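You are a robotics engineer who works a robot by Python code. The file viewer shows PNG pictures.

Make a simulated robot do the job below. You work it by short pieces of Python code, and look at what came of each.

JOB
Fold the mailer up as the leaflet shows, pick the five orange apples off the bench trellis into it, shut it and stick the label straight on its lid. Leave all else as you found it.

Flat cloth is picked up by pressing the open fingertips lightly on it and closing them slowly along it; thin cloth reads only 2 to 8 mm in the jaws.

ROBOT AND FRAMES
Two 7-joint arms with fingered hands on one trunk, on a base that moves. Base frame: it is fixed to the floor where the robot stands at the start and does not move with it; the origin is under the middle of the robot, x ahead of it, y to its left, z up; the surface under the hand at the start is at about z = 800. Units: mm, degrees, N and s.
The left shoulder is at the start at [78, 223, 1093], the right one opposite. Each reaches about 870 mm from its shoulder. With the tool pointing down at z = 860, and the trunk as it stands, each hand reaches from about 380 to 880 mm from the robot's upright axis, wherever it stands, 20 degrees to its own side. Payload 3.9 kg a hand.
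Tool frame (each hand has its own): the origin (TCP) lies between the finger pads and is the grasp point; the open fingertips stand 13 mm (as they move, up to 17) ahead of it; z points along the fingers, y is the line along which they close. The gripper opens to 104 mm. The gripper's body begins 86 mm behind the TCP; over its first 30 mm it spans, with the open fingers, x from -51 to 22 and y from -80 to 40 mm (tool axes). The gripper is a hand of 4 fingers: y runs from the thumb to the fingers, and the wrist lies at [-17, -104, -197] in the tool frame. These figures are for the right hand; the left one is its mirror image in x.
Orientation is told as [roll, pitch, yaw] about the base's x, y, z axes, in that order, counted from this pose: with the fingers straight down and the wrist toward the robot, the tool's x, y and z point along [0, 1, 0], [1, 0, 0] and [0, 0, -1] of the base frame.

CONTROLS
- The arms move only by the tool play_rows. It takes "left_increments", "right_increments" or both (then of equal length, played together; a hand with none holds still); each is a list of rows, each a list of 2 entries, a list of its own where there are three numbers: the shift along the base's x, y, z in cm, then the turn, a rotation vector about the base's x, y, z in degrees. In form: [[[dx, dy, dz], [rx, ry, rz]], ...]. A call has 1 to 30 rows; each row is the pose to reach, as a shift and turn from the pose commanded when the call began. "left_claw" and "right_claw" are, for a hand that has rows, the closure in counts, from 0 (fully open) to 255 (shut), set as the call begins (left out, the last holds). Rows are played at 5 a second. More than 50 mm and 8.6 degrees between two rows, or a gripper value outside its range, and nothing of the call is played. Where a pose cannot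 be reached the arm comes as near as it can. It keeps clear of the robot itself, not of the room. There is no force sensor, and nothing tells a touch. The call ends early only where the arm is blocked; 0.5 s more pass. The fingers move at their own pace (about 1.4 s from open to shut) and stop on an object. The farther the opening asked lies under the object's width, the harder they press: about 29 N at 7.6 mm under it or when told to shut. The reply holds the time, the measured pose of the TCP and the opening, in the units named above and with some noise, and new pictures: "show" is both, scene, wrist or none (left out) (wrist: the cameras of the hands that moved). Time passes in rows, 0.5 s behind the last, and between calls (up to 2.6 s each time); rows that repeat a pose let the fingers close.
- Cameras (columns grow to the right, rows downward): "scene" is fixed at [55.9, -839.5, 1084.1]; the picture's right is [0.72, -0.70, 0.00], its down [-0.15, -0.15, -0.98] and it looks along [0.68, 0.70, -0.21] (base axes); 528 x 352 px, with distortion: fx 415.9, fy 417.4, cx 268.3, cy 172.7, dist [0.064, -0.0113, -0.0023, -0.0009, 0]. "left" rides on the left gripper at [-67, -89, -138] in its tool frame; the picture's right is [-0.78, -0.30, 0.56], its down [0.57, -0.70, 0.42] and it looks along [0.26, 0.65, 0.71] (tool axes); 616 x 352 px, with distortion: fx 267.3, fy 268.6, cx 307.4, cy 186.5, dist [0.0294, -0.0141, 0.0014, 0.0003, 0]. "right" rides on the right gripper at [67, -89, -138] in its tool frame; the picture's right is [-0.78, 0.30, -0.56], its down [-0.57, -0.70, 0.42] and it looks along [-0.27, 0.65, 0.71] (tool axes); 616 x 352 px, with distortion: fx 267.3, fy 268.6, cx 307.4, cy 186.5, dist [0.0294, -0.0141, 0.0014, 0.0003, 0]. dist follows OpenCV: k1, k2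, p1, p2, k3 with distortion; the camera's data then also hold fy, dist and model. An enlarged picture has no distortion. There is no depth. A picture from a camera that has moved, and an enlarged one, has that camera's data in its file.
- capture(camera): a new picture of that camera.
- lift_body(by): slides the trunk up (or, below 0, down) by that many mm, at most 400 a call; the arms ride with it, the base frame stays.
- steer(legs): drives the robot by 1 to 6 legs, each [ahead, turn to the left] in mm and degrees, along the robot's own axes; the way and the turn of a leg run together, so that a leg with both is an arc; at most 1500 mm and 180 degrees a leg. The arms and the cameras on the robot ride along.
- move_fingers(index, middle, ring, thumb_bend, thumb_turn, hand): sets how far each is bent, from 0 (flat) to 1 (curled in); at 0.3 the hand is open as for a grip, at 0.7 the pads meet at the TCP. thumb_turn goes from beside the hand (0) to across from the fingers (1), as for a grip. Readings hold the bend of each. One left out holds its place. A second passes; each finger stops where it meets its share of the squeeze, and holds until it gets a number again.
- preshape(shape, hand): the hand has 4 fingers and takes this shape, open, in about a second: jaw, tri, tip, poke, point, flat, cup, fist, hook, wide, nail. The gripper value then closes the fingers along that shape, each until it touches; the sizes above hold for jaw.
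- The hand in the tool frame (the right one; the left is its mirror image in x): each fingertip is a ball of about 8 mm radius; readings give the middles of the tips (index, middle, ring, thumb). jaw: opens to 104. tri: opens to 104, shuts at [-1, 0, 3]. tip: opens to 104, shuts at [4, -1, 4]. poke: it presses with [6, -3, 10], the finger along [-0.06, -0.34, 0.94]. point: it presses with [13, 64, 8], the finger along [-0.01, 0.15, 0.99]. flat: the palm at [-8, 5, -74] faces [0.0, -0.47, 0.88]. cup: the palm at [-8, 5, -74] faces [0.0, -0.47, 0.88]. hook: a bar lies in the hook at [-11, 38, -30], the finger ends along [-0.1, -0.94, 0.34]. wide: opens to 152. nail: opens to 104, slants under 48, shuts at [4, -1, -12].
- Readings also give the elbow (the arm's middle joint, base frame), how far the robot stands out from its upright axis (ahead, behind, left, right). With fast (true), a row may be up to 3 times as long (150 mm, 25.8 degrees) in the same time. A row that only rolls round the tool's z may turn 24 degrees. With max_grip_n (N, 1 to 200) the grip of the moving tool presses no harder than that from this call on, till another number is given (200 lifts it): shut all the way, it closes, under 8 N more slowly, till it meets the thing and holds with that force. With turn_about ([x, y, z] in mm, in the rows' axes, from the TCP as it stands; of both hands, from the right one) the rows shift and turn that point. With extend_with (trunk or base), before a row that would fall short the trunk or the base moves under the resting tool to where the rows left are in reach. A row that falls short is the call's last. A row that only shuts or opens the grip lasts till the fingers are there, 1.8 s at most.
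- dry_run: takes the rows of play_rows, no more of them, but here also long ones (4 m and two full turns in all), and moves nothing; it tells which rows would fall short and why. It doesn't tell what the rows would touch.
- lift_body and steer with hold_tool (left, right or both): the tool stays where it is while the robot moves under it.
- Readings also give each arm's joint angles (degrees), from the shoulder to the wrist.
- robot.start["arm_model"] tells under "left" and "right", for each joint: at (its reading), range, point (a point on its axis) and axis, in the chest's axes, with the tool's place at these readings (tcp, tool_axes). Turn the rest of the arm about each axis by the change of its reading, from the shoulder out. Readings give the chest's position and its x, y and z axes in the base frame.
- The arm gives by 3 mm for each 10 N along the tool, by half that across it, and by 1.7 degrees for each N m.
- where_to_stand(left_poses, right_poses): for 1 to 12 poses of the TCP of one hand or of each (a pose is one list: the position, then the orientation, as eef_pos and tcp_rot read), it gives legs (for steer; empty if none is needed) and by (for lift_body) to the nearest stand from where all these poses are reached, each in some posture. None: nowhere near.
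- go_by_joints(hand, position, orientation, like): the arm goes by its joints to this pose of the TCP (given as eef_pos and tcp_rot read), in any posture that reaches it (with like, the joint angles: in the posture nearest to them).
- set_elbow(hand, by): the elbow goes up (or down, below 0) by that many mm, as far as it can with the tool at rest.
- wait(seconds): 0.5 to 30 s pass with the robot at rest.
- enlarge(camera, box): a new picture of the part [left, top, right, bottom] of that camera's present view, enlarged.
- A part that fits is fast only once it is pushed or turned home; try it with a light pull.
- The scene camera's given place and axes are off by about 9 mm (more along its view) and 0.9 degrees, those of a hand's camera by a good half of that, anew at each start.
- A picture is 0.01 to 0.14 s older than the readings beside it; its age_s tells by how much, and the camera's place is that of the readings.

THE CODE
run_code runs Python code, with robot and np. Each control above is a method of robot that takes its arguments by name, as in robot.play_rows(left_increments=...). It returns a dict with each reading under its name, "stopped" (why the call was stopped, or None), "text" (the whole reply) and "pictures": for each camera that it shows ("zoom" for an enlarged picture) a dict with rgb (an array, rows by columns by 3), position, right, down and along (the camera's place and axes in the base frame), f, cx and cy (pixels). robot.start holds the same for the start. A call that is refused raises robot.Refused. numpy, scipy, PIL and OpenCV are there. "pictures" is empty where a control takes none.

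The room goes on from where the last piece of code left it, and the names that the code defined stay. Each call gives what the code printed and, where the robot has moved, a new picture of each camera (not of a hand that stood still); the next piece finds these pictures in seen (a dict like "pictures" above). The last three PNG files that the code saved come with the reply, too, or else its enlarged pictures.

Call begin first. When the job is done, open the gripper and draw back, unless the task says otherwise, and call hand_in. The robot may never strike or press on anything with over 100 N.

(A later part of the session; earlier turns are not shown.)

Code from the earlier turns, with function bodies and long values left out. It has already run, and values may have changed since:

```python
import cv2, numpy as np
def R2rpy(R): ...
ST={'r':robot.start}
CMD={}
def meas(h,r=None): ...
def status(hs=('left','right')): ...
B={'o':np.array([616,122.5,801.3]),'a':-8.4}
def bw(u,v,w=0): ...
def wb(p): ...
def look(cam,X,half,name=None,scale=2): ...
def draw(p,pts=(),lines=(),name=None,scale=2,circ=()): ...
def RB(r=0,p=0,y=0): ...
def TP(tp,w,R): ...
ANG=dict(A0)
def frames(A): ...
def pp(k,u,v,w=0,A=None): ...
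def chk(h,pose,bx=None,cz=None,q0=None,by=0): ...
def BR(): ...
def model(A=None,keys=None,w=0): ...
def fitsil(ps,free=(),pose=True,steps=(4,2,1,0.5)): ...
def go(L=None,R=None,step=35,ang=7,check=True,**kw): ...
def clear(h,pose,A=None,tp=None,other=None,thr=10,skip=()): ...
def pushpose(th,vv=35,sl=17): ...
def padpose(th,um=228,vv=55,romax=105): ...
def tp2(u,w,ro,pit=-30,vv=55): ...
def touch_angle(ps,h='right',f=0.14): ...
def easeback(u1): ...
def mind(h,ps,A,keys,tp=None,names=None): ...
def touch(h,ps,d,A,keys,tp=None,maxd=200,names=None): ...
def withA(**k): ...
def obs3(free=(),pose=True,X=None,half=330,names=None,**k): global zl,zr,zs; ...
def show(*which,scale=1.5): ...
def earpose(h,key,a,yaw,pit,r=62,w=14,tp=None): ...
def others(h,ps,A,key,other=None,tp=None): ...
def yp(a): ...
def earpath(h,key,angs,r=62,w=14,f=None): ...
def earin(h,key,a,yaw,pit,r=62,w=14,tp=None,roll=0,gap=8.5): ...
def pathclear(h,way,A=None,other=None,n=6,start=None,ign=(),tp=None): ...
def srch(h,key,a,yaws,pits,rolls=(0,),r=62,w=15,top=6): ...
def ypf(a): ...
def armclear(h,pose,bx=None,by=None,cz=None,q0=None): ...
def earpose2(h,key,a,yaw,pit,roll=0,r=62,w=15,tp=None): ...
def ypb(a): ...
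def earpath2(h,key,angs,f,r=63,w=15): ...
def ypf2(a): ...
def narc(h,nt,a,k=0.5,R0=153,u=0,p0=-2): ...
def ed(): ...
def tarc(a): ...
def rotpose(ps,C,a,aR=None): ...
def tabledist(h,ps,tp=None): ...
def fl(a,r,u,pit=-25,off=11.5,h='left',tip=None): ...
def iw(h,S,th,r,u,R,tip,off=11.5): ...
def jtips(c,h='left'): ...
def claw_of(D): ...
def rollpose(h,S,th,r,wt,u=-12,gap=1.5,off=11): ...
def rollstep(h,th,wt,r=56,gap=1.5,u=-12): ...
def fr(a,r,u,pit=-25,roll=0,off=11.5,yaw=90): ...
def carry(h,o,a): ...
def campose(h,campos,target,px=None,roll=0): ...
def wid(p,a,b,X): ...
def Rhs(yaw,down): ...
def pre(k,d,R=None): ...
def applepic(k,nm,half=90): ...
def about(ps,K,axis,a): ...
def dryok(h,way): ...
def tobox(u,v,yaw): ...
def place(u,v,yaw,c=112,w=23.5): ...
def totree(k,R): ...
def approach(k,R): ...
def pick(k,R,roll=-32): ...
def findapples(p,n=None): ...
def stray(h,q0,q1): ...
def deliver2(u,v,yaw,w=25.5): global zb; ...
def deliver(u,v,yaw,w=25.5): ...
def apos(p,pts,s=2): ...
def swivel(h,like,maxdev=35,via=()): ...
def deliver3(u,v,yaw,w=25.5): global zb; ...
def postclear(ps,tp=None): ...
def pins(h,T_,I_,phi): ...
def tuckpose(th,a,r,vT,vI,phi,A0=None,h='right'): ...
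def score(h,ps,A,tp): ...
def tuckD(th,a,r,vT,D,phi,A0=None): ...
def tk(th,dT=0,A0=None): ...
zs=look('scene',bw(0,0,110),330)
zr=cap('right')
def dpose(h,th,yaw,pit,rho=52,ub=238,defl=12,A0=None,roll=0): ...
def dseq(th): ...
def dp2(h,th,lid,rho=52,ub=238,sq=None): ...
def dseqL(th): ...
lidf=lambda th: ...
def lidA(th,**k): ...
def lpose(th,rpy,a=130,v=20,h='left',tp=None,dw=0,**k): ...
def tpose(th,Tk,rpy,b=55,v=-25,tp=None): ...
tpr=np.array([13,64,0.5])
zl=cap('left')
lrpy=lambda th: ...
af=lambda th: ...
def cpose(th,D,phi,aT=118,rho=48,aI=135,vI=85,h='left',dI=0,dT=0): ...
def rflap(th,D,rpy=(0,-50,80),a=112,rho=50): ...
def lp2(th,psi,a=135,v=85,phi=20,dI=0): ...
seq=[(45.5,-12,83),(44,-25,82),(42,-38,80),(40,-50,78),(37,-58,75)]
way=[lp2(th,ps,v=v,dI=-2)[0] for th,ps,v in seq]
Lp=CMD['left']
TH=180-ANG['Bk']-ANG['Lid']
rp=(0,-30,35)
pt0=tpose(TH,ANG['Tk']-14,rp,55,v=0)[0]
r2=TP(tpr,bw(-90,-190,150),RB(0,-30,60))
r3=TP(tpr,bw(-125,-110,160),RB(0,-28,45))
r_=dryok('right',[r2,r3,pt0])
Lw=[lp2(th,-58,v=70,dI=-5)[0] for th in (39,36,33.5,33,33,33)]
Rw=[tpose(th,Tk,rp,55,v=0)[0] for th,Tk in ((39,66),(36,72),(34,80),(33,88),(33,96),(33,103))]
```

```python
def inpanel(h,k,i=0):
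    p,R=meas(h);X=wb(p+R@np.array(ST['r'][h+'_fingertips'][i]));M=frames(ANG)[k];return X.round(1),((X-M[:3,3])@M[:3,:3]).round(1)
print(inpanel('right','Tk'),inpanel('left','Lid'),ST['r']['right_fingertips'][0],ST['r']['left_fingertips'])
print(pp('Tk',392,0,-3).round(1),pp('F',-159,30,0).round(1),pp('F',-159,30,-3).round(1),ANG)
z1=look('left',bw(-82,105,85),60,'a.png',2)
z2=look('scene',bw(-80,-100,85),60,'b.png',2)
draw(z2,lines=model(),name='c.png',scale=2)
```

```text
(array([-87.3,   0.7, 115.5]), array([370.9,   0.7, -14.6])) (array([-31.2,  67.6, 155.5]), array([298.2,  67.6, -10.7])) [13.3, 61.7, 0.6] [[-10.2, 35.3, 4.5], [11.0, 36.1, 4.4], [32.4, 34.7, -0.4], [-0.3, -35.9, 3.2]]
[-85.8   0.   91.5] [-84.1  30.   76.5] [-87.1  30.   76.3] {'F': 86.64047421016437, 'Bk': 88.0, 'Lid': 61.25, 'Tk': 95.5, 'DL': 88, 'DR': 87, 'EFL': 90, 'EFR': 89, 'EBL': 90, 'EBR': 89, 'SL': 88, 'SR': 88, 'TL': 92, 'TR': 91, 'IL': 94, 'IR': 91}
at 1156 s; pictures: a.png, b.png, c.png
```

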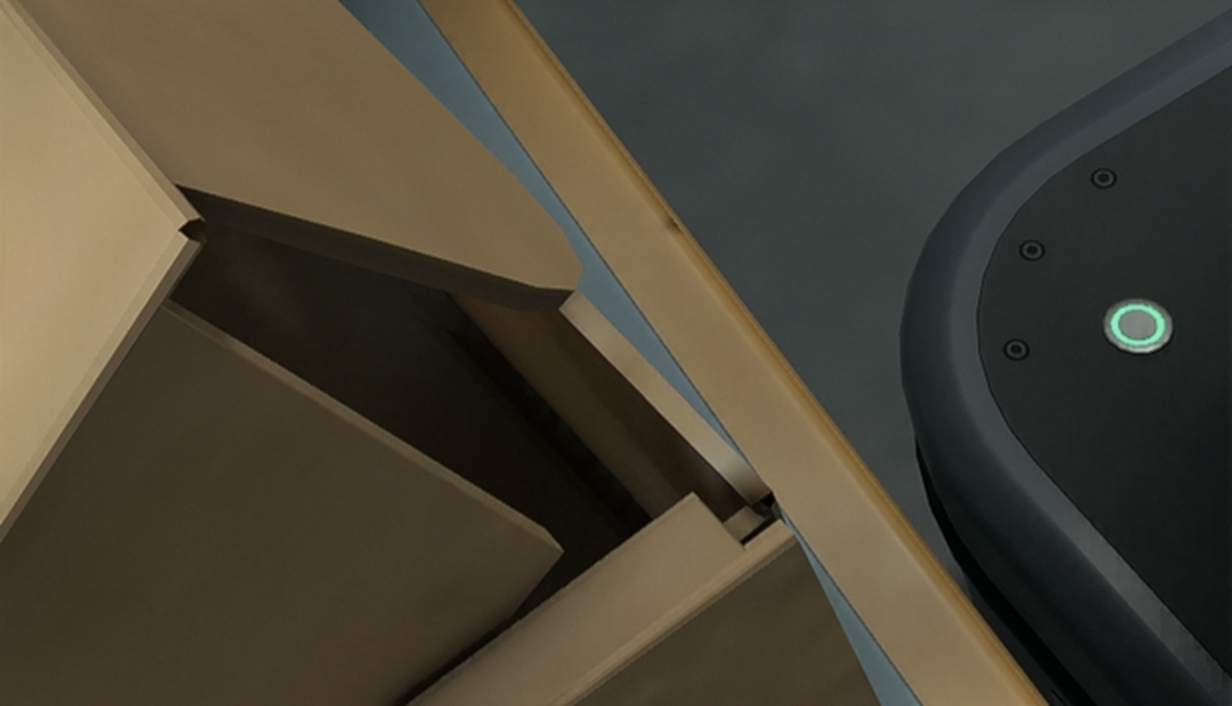

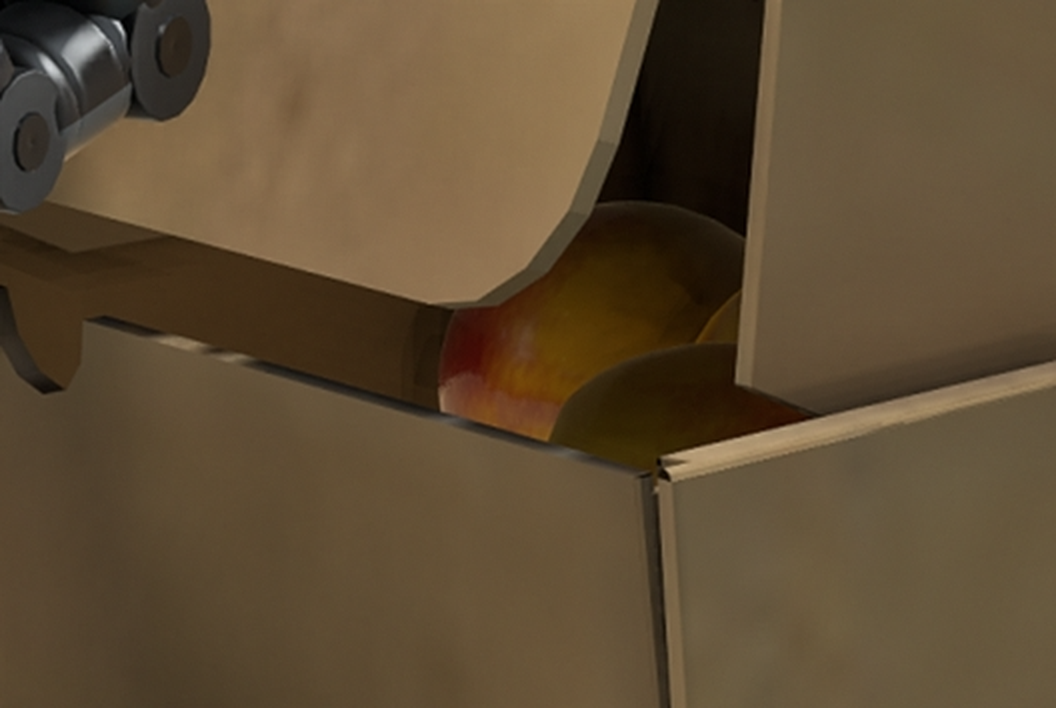

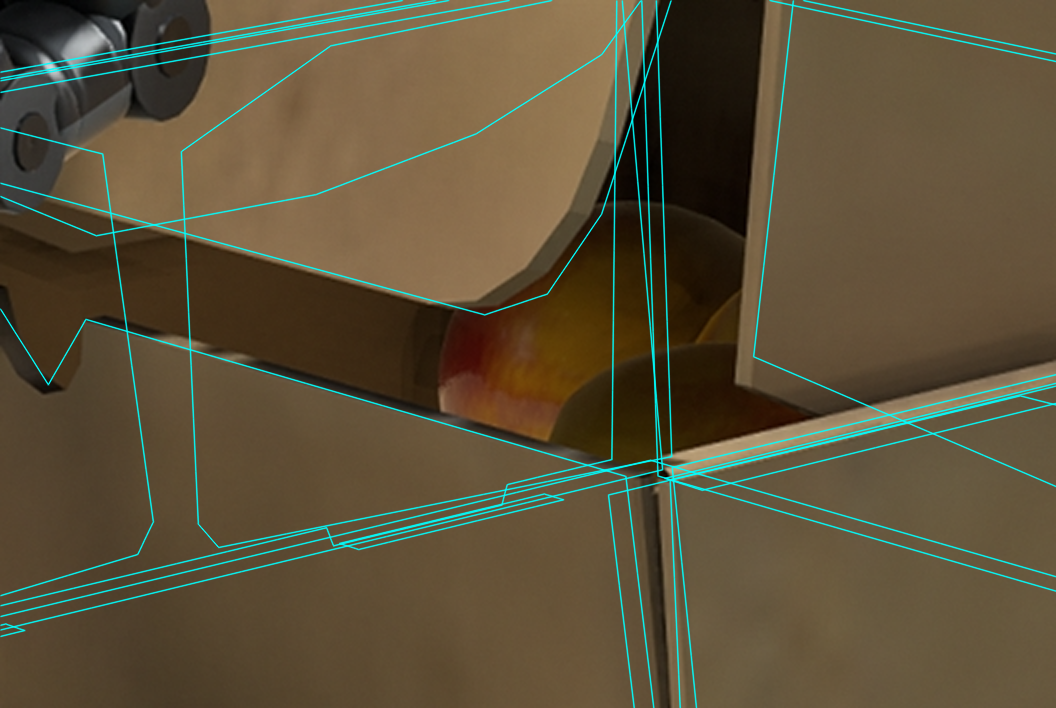

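```python
ANG['F']=88.5;ANG['Tk']=93
tpr2=np.array([13.3,62,0.6])
def tp2(th,Tk,b,v=0): 
    A=lidA(th,Tk=Tk);return TP(tpr2,bw(*pp('Tk',318+b,v,-11.5,A)),RB(0,-30,33))
Rw=[tp2(30.8,Tk,b) for Tk,b in ((96,56),(100,59),(104,62))]
print([wb(w_[0]+w_[1]@tpr2).round() for w_ in Rw],wb(CMD['right'][0]+CMD['right'][1]@tpr2).round())
go(R=Rw,step=4)
ANG['Tk']=102
obs3(pose=False,X=bw(0,0,100),half=200)
fitsil([zs,zl,zr],['Lid','Tk','Bk'],pose=True)
print(inpanel('right','Tk'),inpanel('left','Lid'),pp('Tk',392,0,-3).round(1))
show('s','l')
z2=look('scene',bw(-80,-100,85),60,'c.png',2)
```

```text
[array([-85.,   0., 111.]), array([-83.,   0., 106.]), array([-80.,   0., 101.])] [-86.   2. 114.]
right pos [378.8 -74.6 873.2] rot [ -0.2 -30.   38.5] err [-0.6 -2.7  0.8] [-0.1 -0.1  0. ] gap 0.1 point q [-39  30 -34 114 -74   6  74]
t 1157.6 chest [66.0, -25.6, 1315.7] base [68.4, -27.7, -0.5] stopped None
{'x': 501.5, 'y': -20.0, 'a': 5.9, 'Lid': 61.2, 'Tk': 97.5, 'Bk': 88.8}
(array([-89.1,  -1. , 103.1]), array([379.9,  -1. , -12.8])) (array([-38.4,  68.1, 155.5]), array([303.4,  68.1,  -9.4])) [-84.7   0.   88.2]
at 1158 s; pictures: scene, right, a.png, b.png, c.png
```

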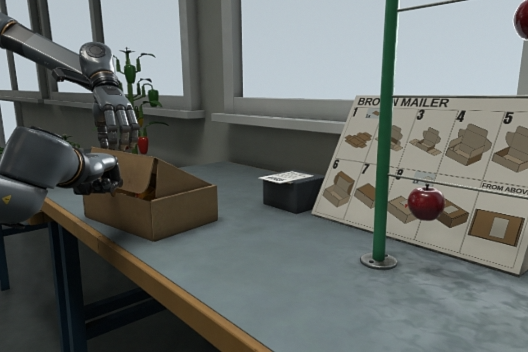

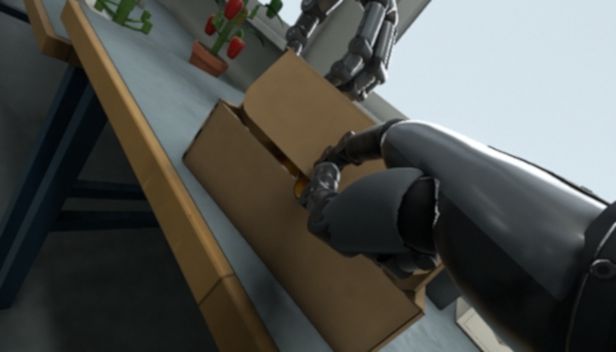

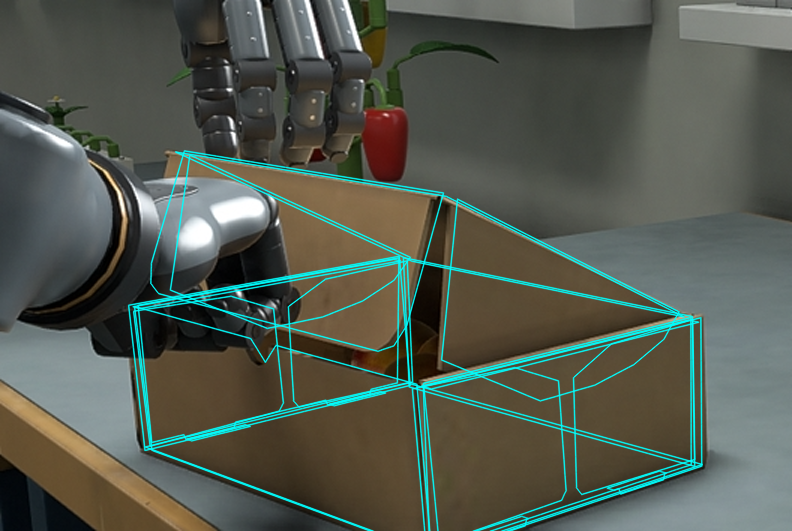

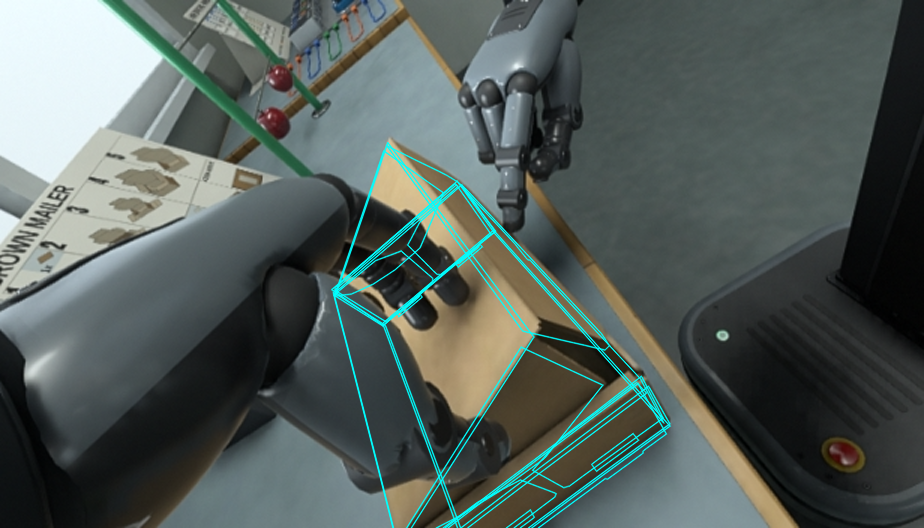

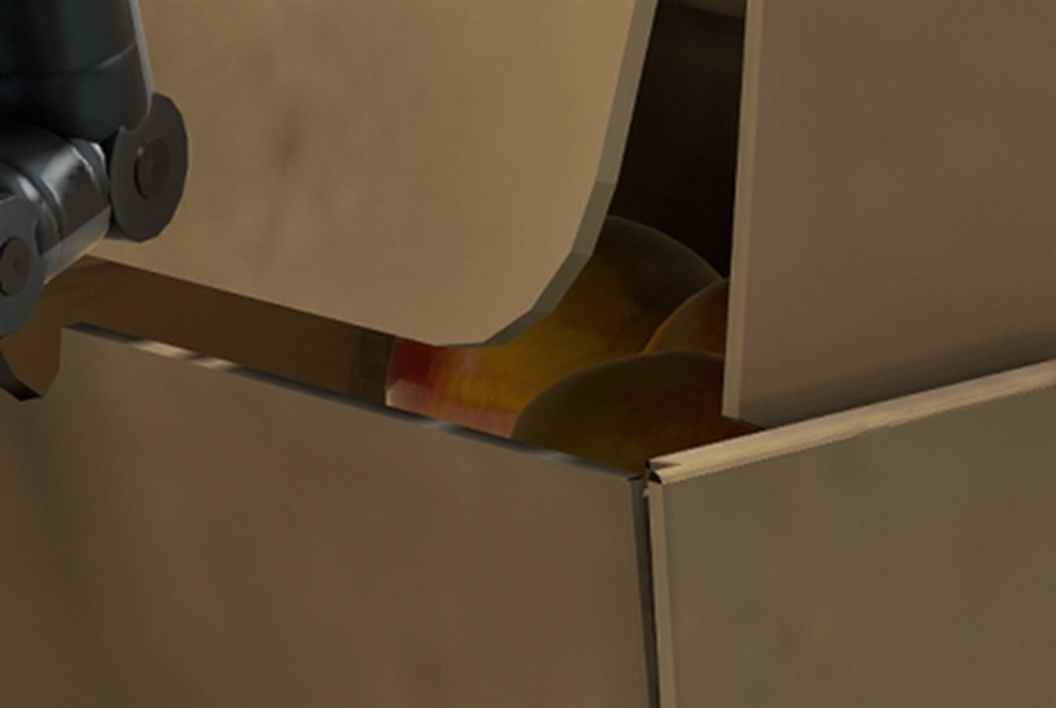

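```python
ANG['Tk']=95
def bpose(th,phi,aT=85,vT=40,vI=30,wI=58,dT=0,dI=0,Tk=None):
    A=lidA(th) if Tk is None else lidA(th,Tk=Tk)
    T_=pp('Lid',159+aT,vT,-11.5-dT,A);I_=pp('Bk',81+wI,vI,-11.5-dI,A)
    ps_,c,tp=pins('left',T_,I_,phi);return ps_,c,tp,A
for th in (50,28):
  for vT,vI in ((40,30),(70,30)):
    for phi in (-75,-60,-45,45,60,75):
        ps_,c,tp,A=bpose(th,phi,vT=vT,vI=vI,Tk=72)
        cl=clear('left',ps_,A,tp=tp,thr=8);cl={k:v for k,v in cl.items() if k not in('Lid:thumbtip','Bk:indextip') or v<-1}
        if ps_[1][2,2]<0: print(th,vT,vI,phi,c,np.round(R2rpy(ps_[1])),cl,chk('left',ps_).split('elbow')[0],chk('left',ps_).split('wrist')[1])
```

```text
50 40 30 45 30 [-46.  62.   5.] {'Bk:middle': 0, 'Bk:middletip': -8, 'Bk:ring': -10, 'Bk:ringtip': -5, 'Lid:ring': 7} q [ 22.  26. -27.  89.  69. -85.  72.] e 0 0   [ 607.  184. 1053.]
50 40 30 60 30 [-29.  61.   7.] {'Bk:middle': 6, 'Bk:middletip': -8, 'Bk:ring': 0, 'Bk:ringtip': -8} q [ 30.  25. -33.  83.  67. -93.  67.] e 0 0   [ 638.  149. 1074.]
50 40 30 75 30 [-14.  59.   8.] {'Bk:middletip': -5, 'Bk:ringtip': -8} q [ 38.  22. -39.  76.  64. -99.  60.] e 0 0   [ 660.  104. 1089.]
50 70 30 45 12 [-70.  58. -24.] {'Bk:middle': 3, 'Bk:middletip': -8, 'Bk:ring': -6, 'Bk:ringtip': -8} q [  80.   39. -142.   71.   25.   52.  171.] e 0 0   [ 625.  221. 1015.]
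50 70 30 60 12 [-54.  57. -22.] {'Bk:middletip': -7, 'Bk:ring': 6, 'Bk:ringtip': -8} q [ 31.  26. -31.  75.  78. -90.  48.] e 0 0   [ 651.  187. 1045.]
50 70 30 75 12 [-37.  56. -21.] {'Bk:middletip': -2, 'Bk:ringtip': -1} q [ 37.  25. -36.  74.  72. -95.  43.] e 0 0   [ 666.  145. 1070.]
28 40 30 45 36 [-45.  45.   5.] {'Bk:middle': 3, 'Bk:middletip': -8, 'Bk:ring': -7, 'Bk:ringtip': -8, 'Lid:ring': 1, 'EBL:ring': 5, 'DL:ring': 4, 'TL:ring': 8, 'IL:ring': 7} q [  82.   52. -132.   97.   15.   11.  171.] e 0 0   [ 549.  179. 1053.]
28 40 30 60 36 [-30.  43.   6.] {'Bk:middle': 8, 'Bk:middletip': -7, 'Bk:ring': 2, 'Bk:ringtip': -7} q [ 18.  25. -31.  99.  49. -85.  65.] e 0 0   [ 572.  142. 1081.]
28 40 30 75 36 [-14.  42.   7.] {'Bk:middletip': -4, 'Bk:ringtip': -6} q [ 55.  48. -78. 100.  75. -63.  79.] e 0 0   [ 588.   97. 1101.]
28 70 30 45 18 [-59.  42. -16.] {'Bk:middle': 8, 'Bk:middletip': -7, 'Bk:ring': 2, 'Bk:ringtip': -7} q [  67.   54. -116.   81.   -3.   32.  171.] e 0 0   [ 577.  216. 1024.]
28 70 30 60 18 [-43.  41. -14.] {'Bk:middletip': -3, 'Bk:ringtip': -5} q [  82.   47. -133.   83.   -2.   29.  171.] e 0 0   [ 593.  181. 1058.]
28 70 30 75 18 [-28.  40. -13.] {'Bk:middletip': 1, 'Bk:ringtip': 4} q [  96.   37. -146.   85.    1.   26.  171.] e 0 0   [ 600.  139. 1086.]
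at 1158 s; pictures: none, as the robot has not moved
```

```python
def bpose2(th,phi,aI=88,vT=85,vI=60,wT=58,dT=0,dI=0,Tk=None):
    A=lidA(th) if Tk is None else lidA(th,Tk=Tk)
    I_=pp('Lid',159+aI,vI,-11.5-dI,A);T_=pp('Bk',81+wT,vT,-11.5-dT,A)
    ps_,c,tp=pins('left',T_,I_,phi);return ps_,c,tp,A
for th in (45,27):
  for vT,vI in ((85,85),(85,55),(70,70),(60,75)):
    for phi in (-45,-30,-15,0,15,30,45):
        ps_,c,tp,A=bpose2(th,phi,vT=vT,vI=vI,Tk=72)
        cl=clear('left',ps_,A,tp=tp,thr=6);cl={k:v for k,v in cl.items() if k not in('Bk:thumbtip','Lid:indextip') or v<-1}
        if ps_[1][2,2]<0.1: print(th,vT,vI,phi,c,np.round(R2rpy(ps_[1])),cl,chk('left',ps_).split('elbow')[0],chk('left',ps_).split('wrist')[1])
```

```text
45 85 85 -45 24 [  39.  -59. -167.] {} q [  59.   25. -128.   31.   21.  114.   14.] e 48 9   [663. 226. 953.]
45 85 85 -30 24 [  56.  -60. -170.] {} q [  53.   27. -119.   30.   23.  114.   11.] e 39 8   [639. 253. 922.]
45 85 85 -15 24 [  74.  -60. -173.] {'Lid:index': 5, 'table:wrist': -3, 'table:cam': -17} q [  46.   27. -109.   29.   26.  114.    7.] e 32 6   [609. 270. 889.]
45 85 85 0 24 [  92.  -60. -176.] {'Bk:thumb': 2, 'Lid:index': -1, 'EBL:thumb': 4, 'DL:index': 1, 'SL:thumb': 1, 'table:wrist': -32, 'table:cam': -24} q [ 39.  25. -99.  28.  27. 114.   2.] e 27 5   [574. 275. 854.]
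45 85 55 -45 14 [  18.  -55. -141.] {} q [  59.   18. -146.   21.   42.  114.   23.] e 21 3   [674. 229. 952.]
45 85 55 -30 14 [  35.  -56. -143.] {} q [  54.   18. -146.   19.   52.  114.   16.] e 7 1   [651. 255. 923.]
45 85 55 -15 14 [  51.  -57. -145.] {'Bk:thumb': 3, 'Lid:index': 5, 'EBL:thumb': 5, 'SL:thumb': 2} q [ 41.  21. -86.  17.   5. 109.  16.] e 0 0   [616. 272. 894.]
45 85 55 0 14 [  69.  -57. -147.] {'Bk:thumb': -4, 'Lid:index': -2, 'EBL:thumb': -3, 'DL:index': -1, 'SL:thumb': -5, 'TL:thumb': 3, 'IL:thumb': 0, 'table:cam': -7} q [ 29.  22. -55.  28. -14. 103.  12.] e 0 0   [573. 278. 866.]
45 85 55 15 14 [  86.  -57. -150.] {'Bk:thumb': -10, 'Bk:thumbtip': -3, 'Lid:index': -10, 'Lid:indextip': -2, 'Lid:middle': 6, 'EBL:thumb': -7, 'DL:index': -9, 'SL:thumb': -10, 'IL:thumb': -8, 'table:wrist': -18, 'table:cam': -24} q [ 22.  20. -48.  32. -11. 101.   3.] e 0 0   [532. 270. 835.]
45 70 70 -45 24 [  39.  -59. -167.] {} q [  59.   23. -130.   30.   23.  114.   15.] e 47 9   [665. 213. 952.]
45 70 70 -30 24 [  56.  -60. -170.] {} q [  53.   24. -121.   28.   26.  114.   11.] e 39 7   [642. 240. 921.]
45 70 70 -15 24 [  74.  -60. -173.] {'Lid:index': 5, 'table:wrist': -3, 'table:cam': -17} q [  47.   24. -112.   27.   29.  114.    7.] e 31 6   [612. 256. 887.]
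45 70 70 0 24 [  92.  -60. -176.] {'Bk:thumb': -4, 'Lid:index': -1, 'EBL:thumb': -3, 'DL:index': 0, 'SL:thumb': -3, 'IL:thumb': 2, 'table:wrist': -32, 'table:cam': -24} q [  40.   23. -103.   27.   31.  114.    2.] e 26 5   [577. 261. 853.]
45 60 75 -45 21 [ 51. -59. 178.] {} q [  60.   25. -126.   34.   18.  114.   10.] e 61 12   [661. 200. 954.]
45 60 75 -30 21 [ 69. -59. 175.] {'table:cam': -9} q [  53.   26. -115.   33.   19.  114.    9.] e 55 11   [638. 227. 922.]
45 60 75 -15 21 [ 86. -59. 172.] {'Lid:index': 4, 'table:wrist': -22, 'table:cam': -24} q [  45.   26. -104.   32.   21.  114.    6.] e 49 10   [608. 243. 888.]
27 85 85 -45 30 [  41.  -44. -169.] {} q [  63.   21. -145.   27.   29.  114.   -0.] e 24 5   [676. 221. 962.]
27 85 85 -30 30 [  58.  -45. -171.] {} q [  56.   24. -133.   28.   28.  114.   -5.] e 22 4   [651. 251. 932.]
27 85 85 -15 30 [  74.  -46. -173.] {'Lid:index': 5, 'table:cam': -17} q [  49.   26. -120.   29.   26.  114.  -10.] e 23 5   [619. 269. 898.]
27 85 85 0 30 [  91.  -46. -175.] {'Bk:thumb': 4, 'Lid:index': 0, 'EBL:thumb': 6, 'DL:index': 1, 'SL:thumb': 3, 'table:wrist': -22, 'table:cam': -24} q [  42.   27. -106.   30.   24.  114.  -15.] e 27 5   [583. 276. 865.]
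27 85 55 -45 19 [  29.  -42. -148.] {} q [  53.   20. -111.   15.    3.  110.   18.] e 0 0   [676. 225. 962.]
27 85 55 -30 19 [  45.  -43. -150.] {} q [ 41.  25. -67.  25. -27. 104.  16.] e 0 0   [641. 254. 937.]
27 85 55 -15 19 [  61.  -44. -152.] {'Bk:thumb': 2, 'Lid:index': 6, 'EBL:thumb': 3, 'SL:thumb': -1, 'TL:thumb': 3} q [ 34.  27. -60.  31. -24. 102.   8.] e 0 0   [605. 272. 905.]
27 85 55 0 19 [  77.  -44. -154.] {'Bk:thumb': -4, 'Lid:index': -2, 'EBL:thumb': -3, 'DL:index': 0, 'SL:thumb': -5, 'TL:thumb': 5, 'IL:thumb': 0, 'table:cam': -21} q [ 28.  24. -55.  30. -19. 103.  -3.] e 0 0   [570. 278. 868.]
27 85 55 15 19 [  94.  -44. -156.] {'Bk:thumb': -8, 'Bk:thumbtip': -2, 'Lid:index': -10, 'Lid:indextip': -2, 'EBL:thumb': -7, 'DL:index': -9, 'SL:thumb': -10, 'IL:thumb': -7, 'table:wrist': -26, 'table:cam': -24} q [ 27.  18. -57.  21.  -9. 109. -14.] e 0 0   [538. 271. 828.]
27 70 70 -45 30 [  41.  -44. -169.] {} q [  62.   19. -146.   25.   31.  114.    1.] e 24 4   [678. 207. 962.]
27 70 70 -30 30 [  58.  -45. -171.] {} q [  57.   22. -136.   26.   32.  114.   -5.] e 22 4   [653. 237. 931.]
27 70 70 -15 30 [  74.  -46. -173.] {'Lid:index': 5, 'SL:thumb': 6, 'table:cam': -17} q [  50.   24. -123.   27.   30.  114.  -10.] e 22 4   [621. 255. 897.]
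27 70 70 0 30 [  91.  -46. -175.] {'Bk:thumb': -2, 'Lid:index': -1, 'EBL:thumb': -1, 'DL:index': 0, 'SL:thumb': -3, 'IL:thumb': 3, 'table:wrist': -22, 'table:cam': -24} q [  43.   25. -109.   28.   27.  114.  -15.] e 25 5   [586. 262. 863.]
27 60 75 -45 27 [  49.  -44. -180.] {} q [  64.   20. -143.   30.   24.  114.   -4.] e 37 7   [676. 193. 966.]
27 60 75 -30 27 [ 65. -45. 178.] {'table:cam': 3} q [  58.   24. -130.   30.   23.  114.   -8.] e 38 8   [652. 222. 935.]
27 60 75 -15 27 [ 81. -45. 176.] {'Lid:index': 5, 'table:wrist': 2, 'table:cam': -24} q [  50.   26. -117.   31.   21.  114.  -11.] e 40 8   [621. 241. 902.]
27 60 75 0 27 [ 98. -45. 173.] {'Bk:thumb': 0, 'Lid:index': -2, 'EBL:thumb': 1, 'DL:index': -1, 'SL:thumb': 1, 'IL:thumb': 5, 'table:wrist': -38, 'table:cam': -24} q [  42.   27. -103.   33.   20.  114.  -14.] e 44 9   [587. 248. 869.]
at 1158 s; pictures: none, as the robot has not moved
```

```python
ANG['Bk']=88.5
Rw=[tp2(31,Tk,b) for Tk,b in ((90,60),(80,60),(68,60))]
go(R=Rw,step=8)
tpl=np.array(ST['r']['left_fingertips']);print(tpl)
seq=[(32,135,62),(34,120,55),(35,100,48),(35,80,42),(35,62,38)]
Lw=[lp2(th,-62,a=a,v=v,dI=-2)[0] for th,a,v in seq]
for (th,a,v),w_ in zip(seq,Lw): print(a,clear('left',w_,lidA(th,Tk=72),thr=10),chk('left',w_)[:45])
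print(dryok('left',Lw))
Rw=[tp2(th+1,62,60) for th,a,v in seq]
go(L=Lw,R=Rw,step=10)
ANG['Lid']=180-88.5-36;ANG['Tk']=72
obs3(pose=False,X=bw(0,0,100),half=200)
fitsil([zs,zl,zr],['Lid','Tk','Bk'],pose=True)
print(inpanel('right','Tk'),inpanel('left','Lid'),ST['r']['left_fingertips'])
show('s','l','r')
```

```text
right pos [363.5 -76.2 902.5] rot [ -0.1 -29.8  39. ] err [ 2.2 -0.8  1.2] [-0.2  0.1  0. ] gap 96.1 point q [-40  38 -37 121 -74   1  78]
t 1159.2 chest [66.3, -25.8, 1315.7] base [68.4, -27.7, -0.6] stopped None
[[-10.2  35.3   4.5]
 [ 11.   36.1   4.4]
 [ 32.4  34.7  -0.4]
 [ -0.3 -35.9   3.2]]
135 {'Lid:indextip': -2, 'Lid:middletip': 8} q [ 50.  70. -77. 105. -66.  45. 114.] e 0 0 
120 {'Lid:indextip': -2, 'Lid:middletip': 8} q [ 51.  66. -77.  99. -63.  47. 112.] e 0 0 
100 {'Lid:indextip': -2, 'Lid:middletip': 8, 'Lid:thumbtip': 8, 'DL:thumbtip': 10} q [ 52.  62. -77.  93. -62.  49. 110.] e 0 0 
80 {'Lid:indextip': -2, 'Lid:middletip': 8, 'Lid:thumbtip': 8, 'DL:thumbtip': 10} q [ 52.  59. -77.  88. -61.  50. 108.] e 0 0 
62 {'Lid:indextip': -2, 'Lid:middletip': 8, 'Lid:thumbtip': 8} q [ 53.  56. -78.  83. -60.  51. 106.] e 0 0 
ok
left pos [546.6  55.6 924.4] rot [ -6.4  -1.4 -91.8] err [ 0.7 -1.   1.7] [-0.3  0.  -0.1] gap 54.2 jaw q [ 52  56 -77  83 -60  51 106]
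right pos [365.3 -76.9 923.6] rot [ -0.1 -29.8  39. ] err [ 0.8 -1.8 -0. ] [-0.2  0.1  0. ] gap 96.1 point q [-33  49 -43 126 -72  -9  84]
t 1162.0 chest [66.6, -25.8, 1315.3] base [68.4, -27.7, -0.5] stopped None
{'x': 500.0, 'y': -23.0, 'a': 5.8, 'Lid': 55.5, 'Tk': 77.2, 'Bk': 89.2}
(array([-101.3,    1.1,  153.4]), array([367.7,   1.1, -26.2])) (array([ 39.1,  39.8, 120.4]), array([219.4,  39.8, -12.6])) [[-10.2, 35.3, 4.5], [11.0, 36.1, 4.4], [32.4, 34.7, -0.4], [-0.3, -35.9, 3.2]]
at 1162 s; pictures: scene, right, left, a.png, b.png, c.png
```

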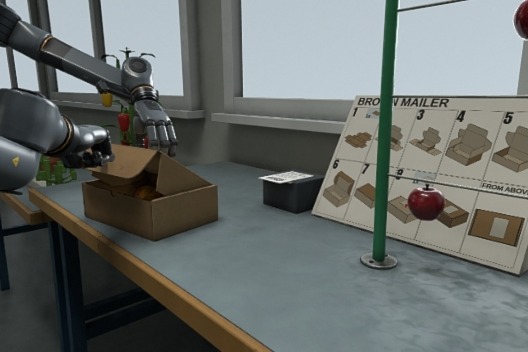

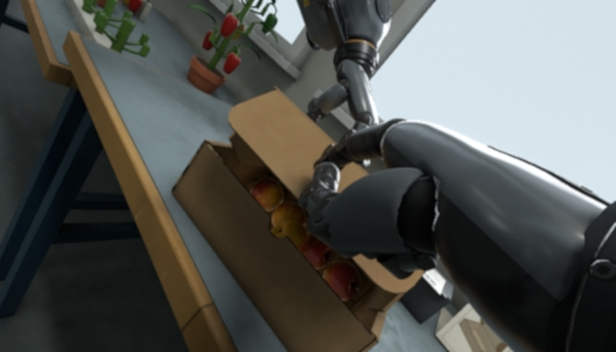

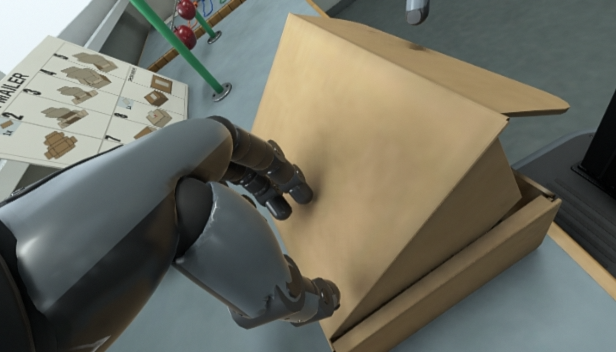

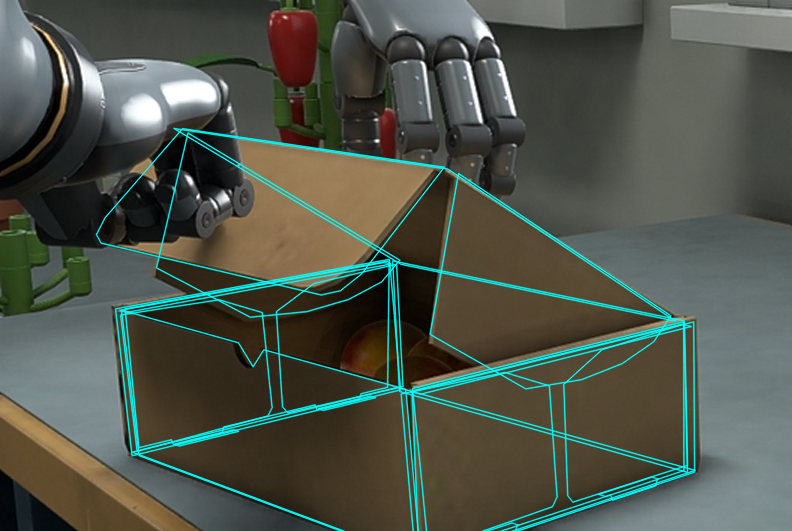

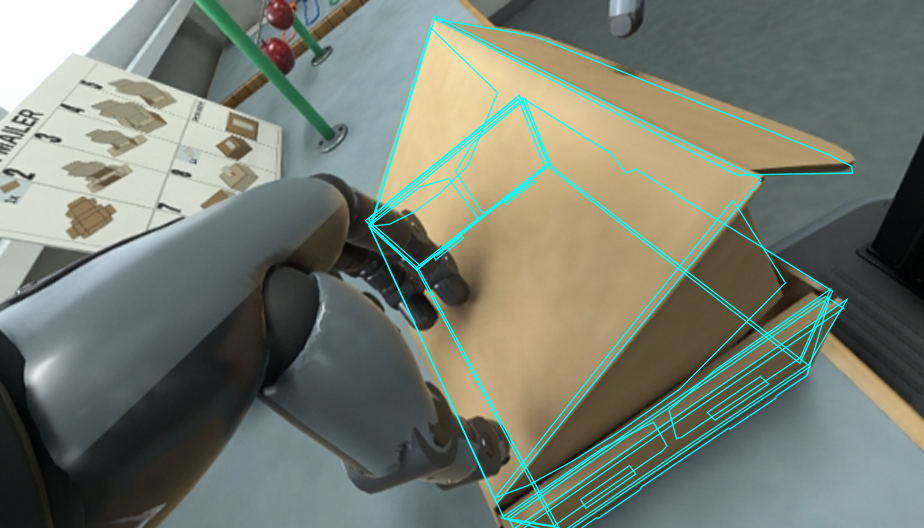

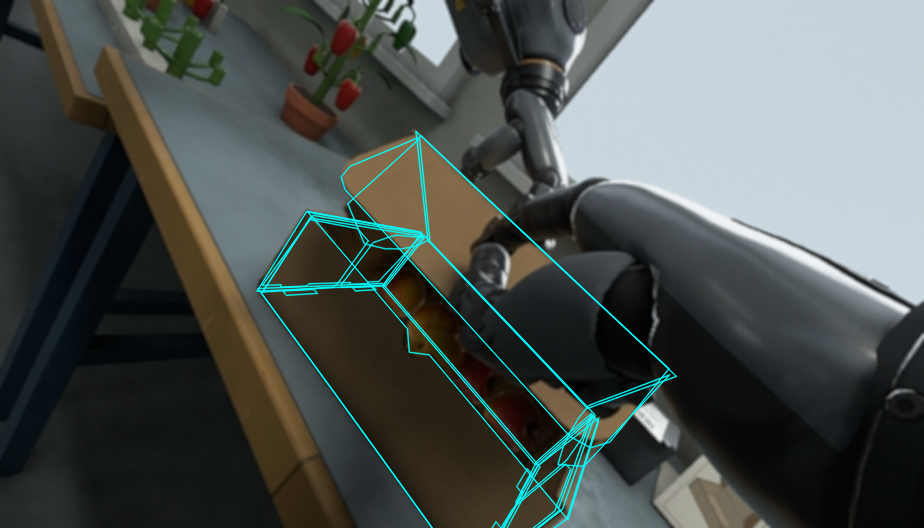

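```python
B['o'][:2]=[500.5,-21.5];B['a']=5.8;ANG['Bk']=89;ANG['Lid']=180-89-35.3;ANG['Tk']=75
L0=CMD['left'];KH=bw(*pp('Lid',159,0,-1.5));axv=BR()[:,1]
def lrot(dth,extra=0,th0=35.3):
    p_=about(L0,KH,axv,-dth);t=np.radians(th0-dth)
    return (p_[0]-BR()@np.array([np.sin(t),0,np.cos(t)])*extra,p_[1])
print(wb(lrot(0)[0]+lrot(0)[1]@tpl[0]).round(1),wb(lrot(7)[0]+lrot(7)[1]@tpl[0]).round(1))
plan=[(0,0,35,74,62),(0,0,35,82,64),(1,0.3,34.3,90,64),(2.5,0.8,33,96,62),(4,1.3,31.3,101,60),(5.8,1.8,29.5,107,58)]
Lw=[lrot(d,e) for d,e,th,Tk,b in plan];Rw=[tp2(th,Tk,b,v=0) for d,e,th,Tk,b in plan]
print([wb(w_[0]+w_[1]@tpr2).round() for w_ in Rw])
go(L=Lw,R=Rw,step=5)
ANG['Lid']=180-89-29.5;ANG['Tk']=103
obs3(pose=False,X=bw(0,0,100),half=200)
fitsil([zs,zl,zr],['Lid','Tk','Bk'],pose=True)
print(inpanel('right','Tk'),inpanel('left','Lid'),pp('Tk',392,0,-3).round(1))
show('s','l')
z2=look('scene',bw(-80,-100,85),60,'c.png',2)
```

```text
[ 37.9  39.5 118.6] [ 33.1  39.5 112.9]
[array([-102.,    0.,  136.]), array([-99.,   0., 128.]), array([-93.,  -0., 119.]), array([-88.,   0., 112.]), array([-84.,   0., 106.]), array([-78.,   0., 100.])]
left pos [542.6  55.5 919.5] rot [ -0.5  -0.3 -91.5] err [ 1.9 -0.6  1.5] [ 0.  -0.1  0.3] gap 54.3 jaw q [ 52  58 -77  89 -66  44 108]
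right pos [389.2 -73.5 873.6] rot [ -0.3 -30.   39.3] err [0.4 0.1 2.3] [-0.2 -0.2  0.3] gap 96.1 point q [-36  32 -35 114 -76   5  79]
t 1165.2 chest [65.4, -26.6, 1314.1] base [68.4, -27.7, -0.6] stopped None
{'x': 500.5, 'y': -23.0, 'a': 6.6, 'Lid': 63.8, 'Tk': 103.8, 'Bk': 89.0}
(array([-79.5,   0.9, 102.3]), array([368.5,   0.9, -10.4])) (array([ 35.7,  39.6, 113.8]), array([217.6,  39.6, -13.3])) [-77.7   0.   77.7]
at 1165 s; pictures: scene, right, left, a.png, b.png, c.png
```

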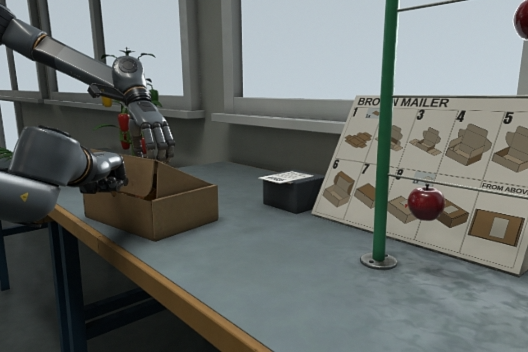

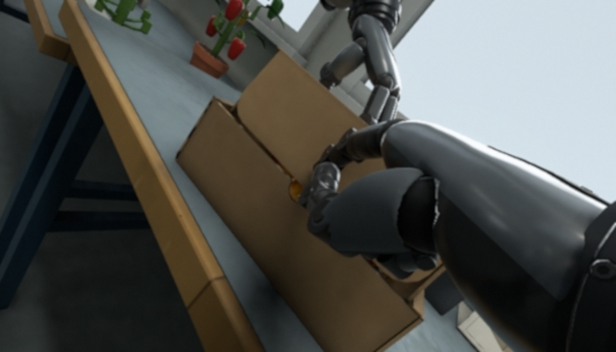

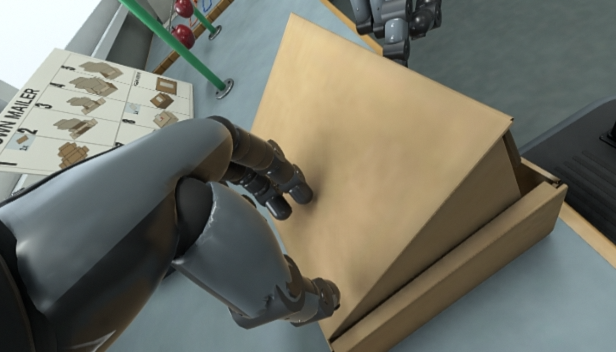

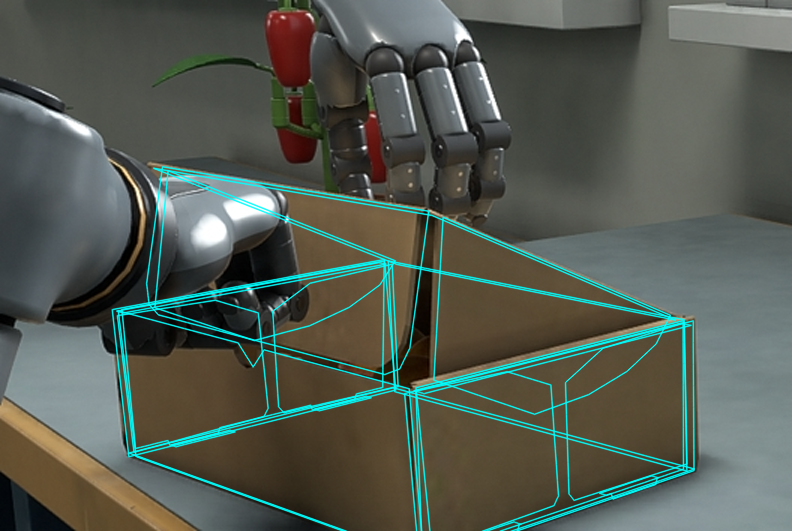

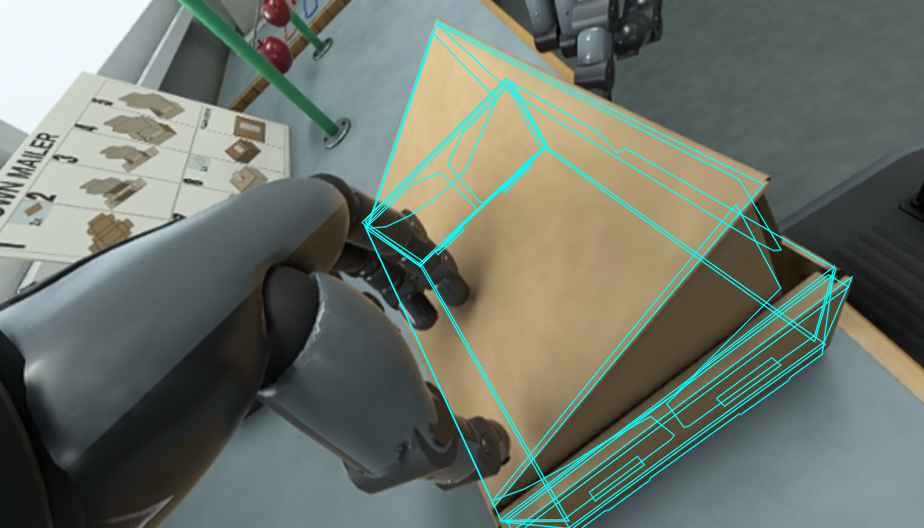

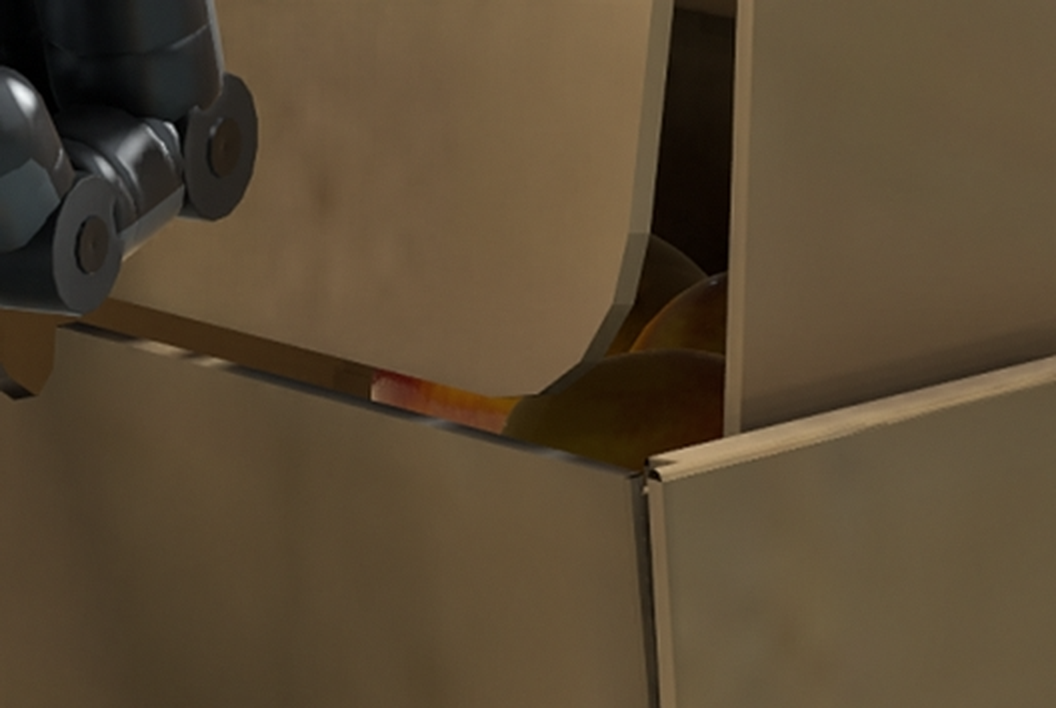

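```python
R0=CMD['right']
Rn=lambda du,dw:(R0[0]+BR()@np.array([du,0,dw]),R0[1])
go(L=[lrot(7.5,2.0),lrot(9.5,2.2),lrot(12,2.4)],R=[Rn(0.5,0),Rn(0.5,0),Rn(-0.5,0)],step=3)
ANG['Lid']=180-89-22;ANG['Tk']=100
obs3(pose=False,X=bw(0,0,100),half=200)
fitsil([zs,zl,zr],['Lid','Tk','Bk'],pose=True)
print(inpanel('right','Tk'),inpanel('left','Lid'),pp('Tk',392,0,-3).round(1))
show('s','l')
z2=look('scene',bw(-80,-100,85),60,'c.png',2)
```

```text
Traceback (most recent call last):
  File "code12", line 22, in go
    if not quiet: status(tuple(out))
                  ~~~~~~^^^^^^^^^^^^
  File "code5", line 26, in status
    p,R=meas(h); e=p-CMD[h][0]; ea=np.degrees(Rot.from_matrix(R@CMD[h][1].T).as_rotvec())
        ~~~~^^^
  File "code5", line 15, in meas
    r=r or ST['r']; return np.array(r[h+'_eef_pos'],float),rpy2R(r[h+'_tcp_rot'])
                                                           ~~~~~^^^^^^^^^^^^^^^^^
  File "code5", line 5, in rpy2R
    def rpy2R(r): return Rot.from_euler('xyz',r,degrees=True).as_matrix()@R0
                         ~~~~~~~~~~~~~~~~~~~~~~~~~~~~~~~~~~~~~~~~~~~~~~~~^~~
ValueError: setting an array element with a sequence. The requested array has an inhomogeneous shape after 2 dimensions. The detected shape was (2, 3) + inhomogeneous part.
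at 1166 s; pictures: scene, right, left
```

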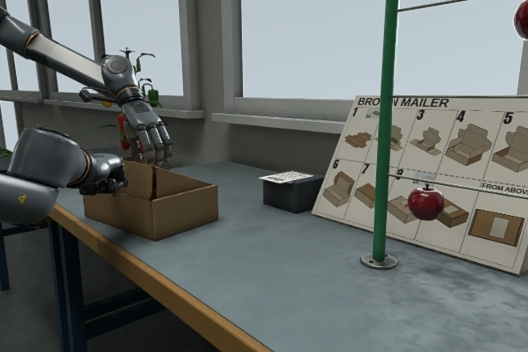

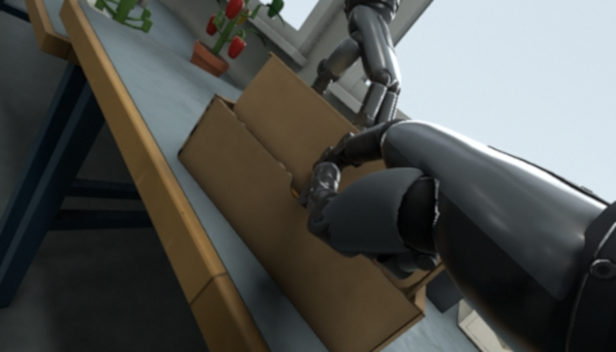

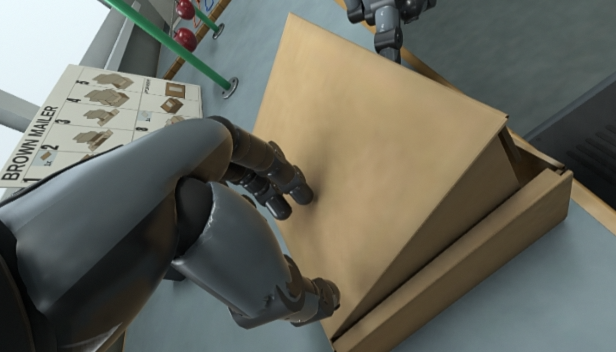

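```python
Rtk=R0
R0=np.array([[0,1,0],[1,0,0],[0,0,-1.]])
status()
ANG['Lid']=180-89-22;ANG['Tk']=100
obs3(pose=False,X=bw(0,0,100),half=200)
fitsil([zs,zl,zr],['Lid','Tk','Bk'],pose=True)
print(inpanel('right','Tk'),inpanel('left','Lid'),pp('Tk',392,0,-3).round(1))
show('s','l')
z2=look('scene',bw(-80,-100,85),60,'c.png',2)
```

```text
left pos [537.   55.1 917.1] rot [  5.9  -0.1 -91.7] err [ 0.7 -0.5  3.6] [-0.6 -0.4  0.1] gap 54.5 jaw q [ 51  61 -78  94 -70  38 109]
right pos [386.9 -76.5 872.3] rot [ -0.3 -29.9  39.2] err [-1.4 -2.8  1. ] [-0.3 -0.1  0.3] gap 0.1 point q [-36  31 -34 113 -76   6  78]
t 1166.4 chest [65.0, -26.9, 1314.1] base [68.4, -27.7, -0.6] stopped None
{'x': 501.0, 'y': -23.0, 'a': 6.4, 'Lid': 67.5, 'Tk': 102.2, 'Bk': 89.0}
(array([-80.7,   0.4, 100.8]), array([359.7,   0.4, -10.8])) (array([ 29.8,  40.9, 111.3]), array([221.1,  40.9, -12.5])) [-79.4   0.   67.6]
at 1166 s; pictures: a.png, b.png, c.png
```

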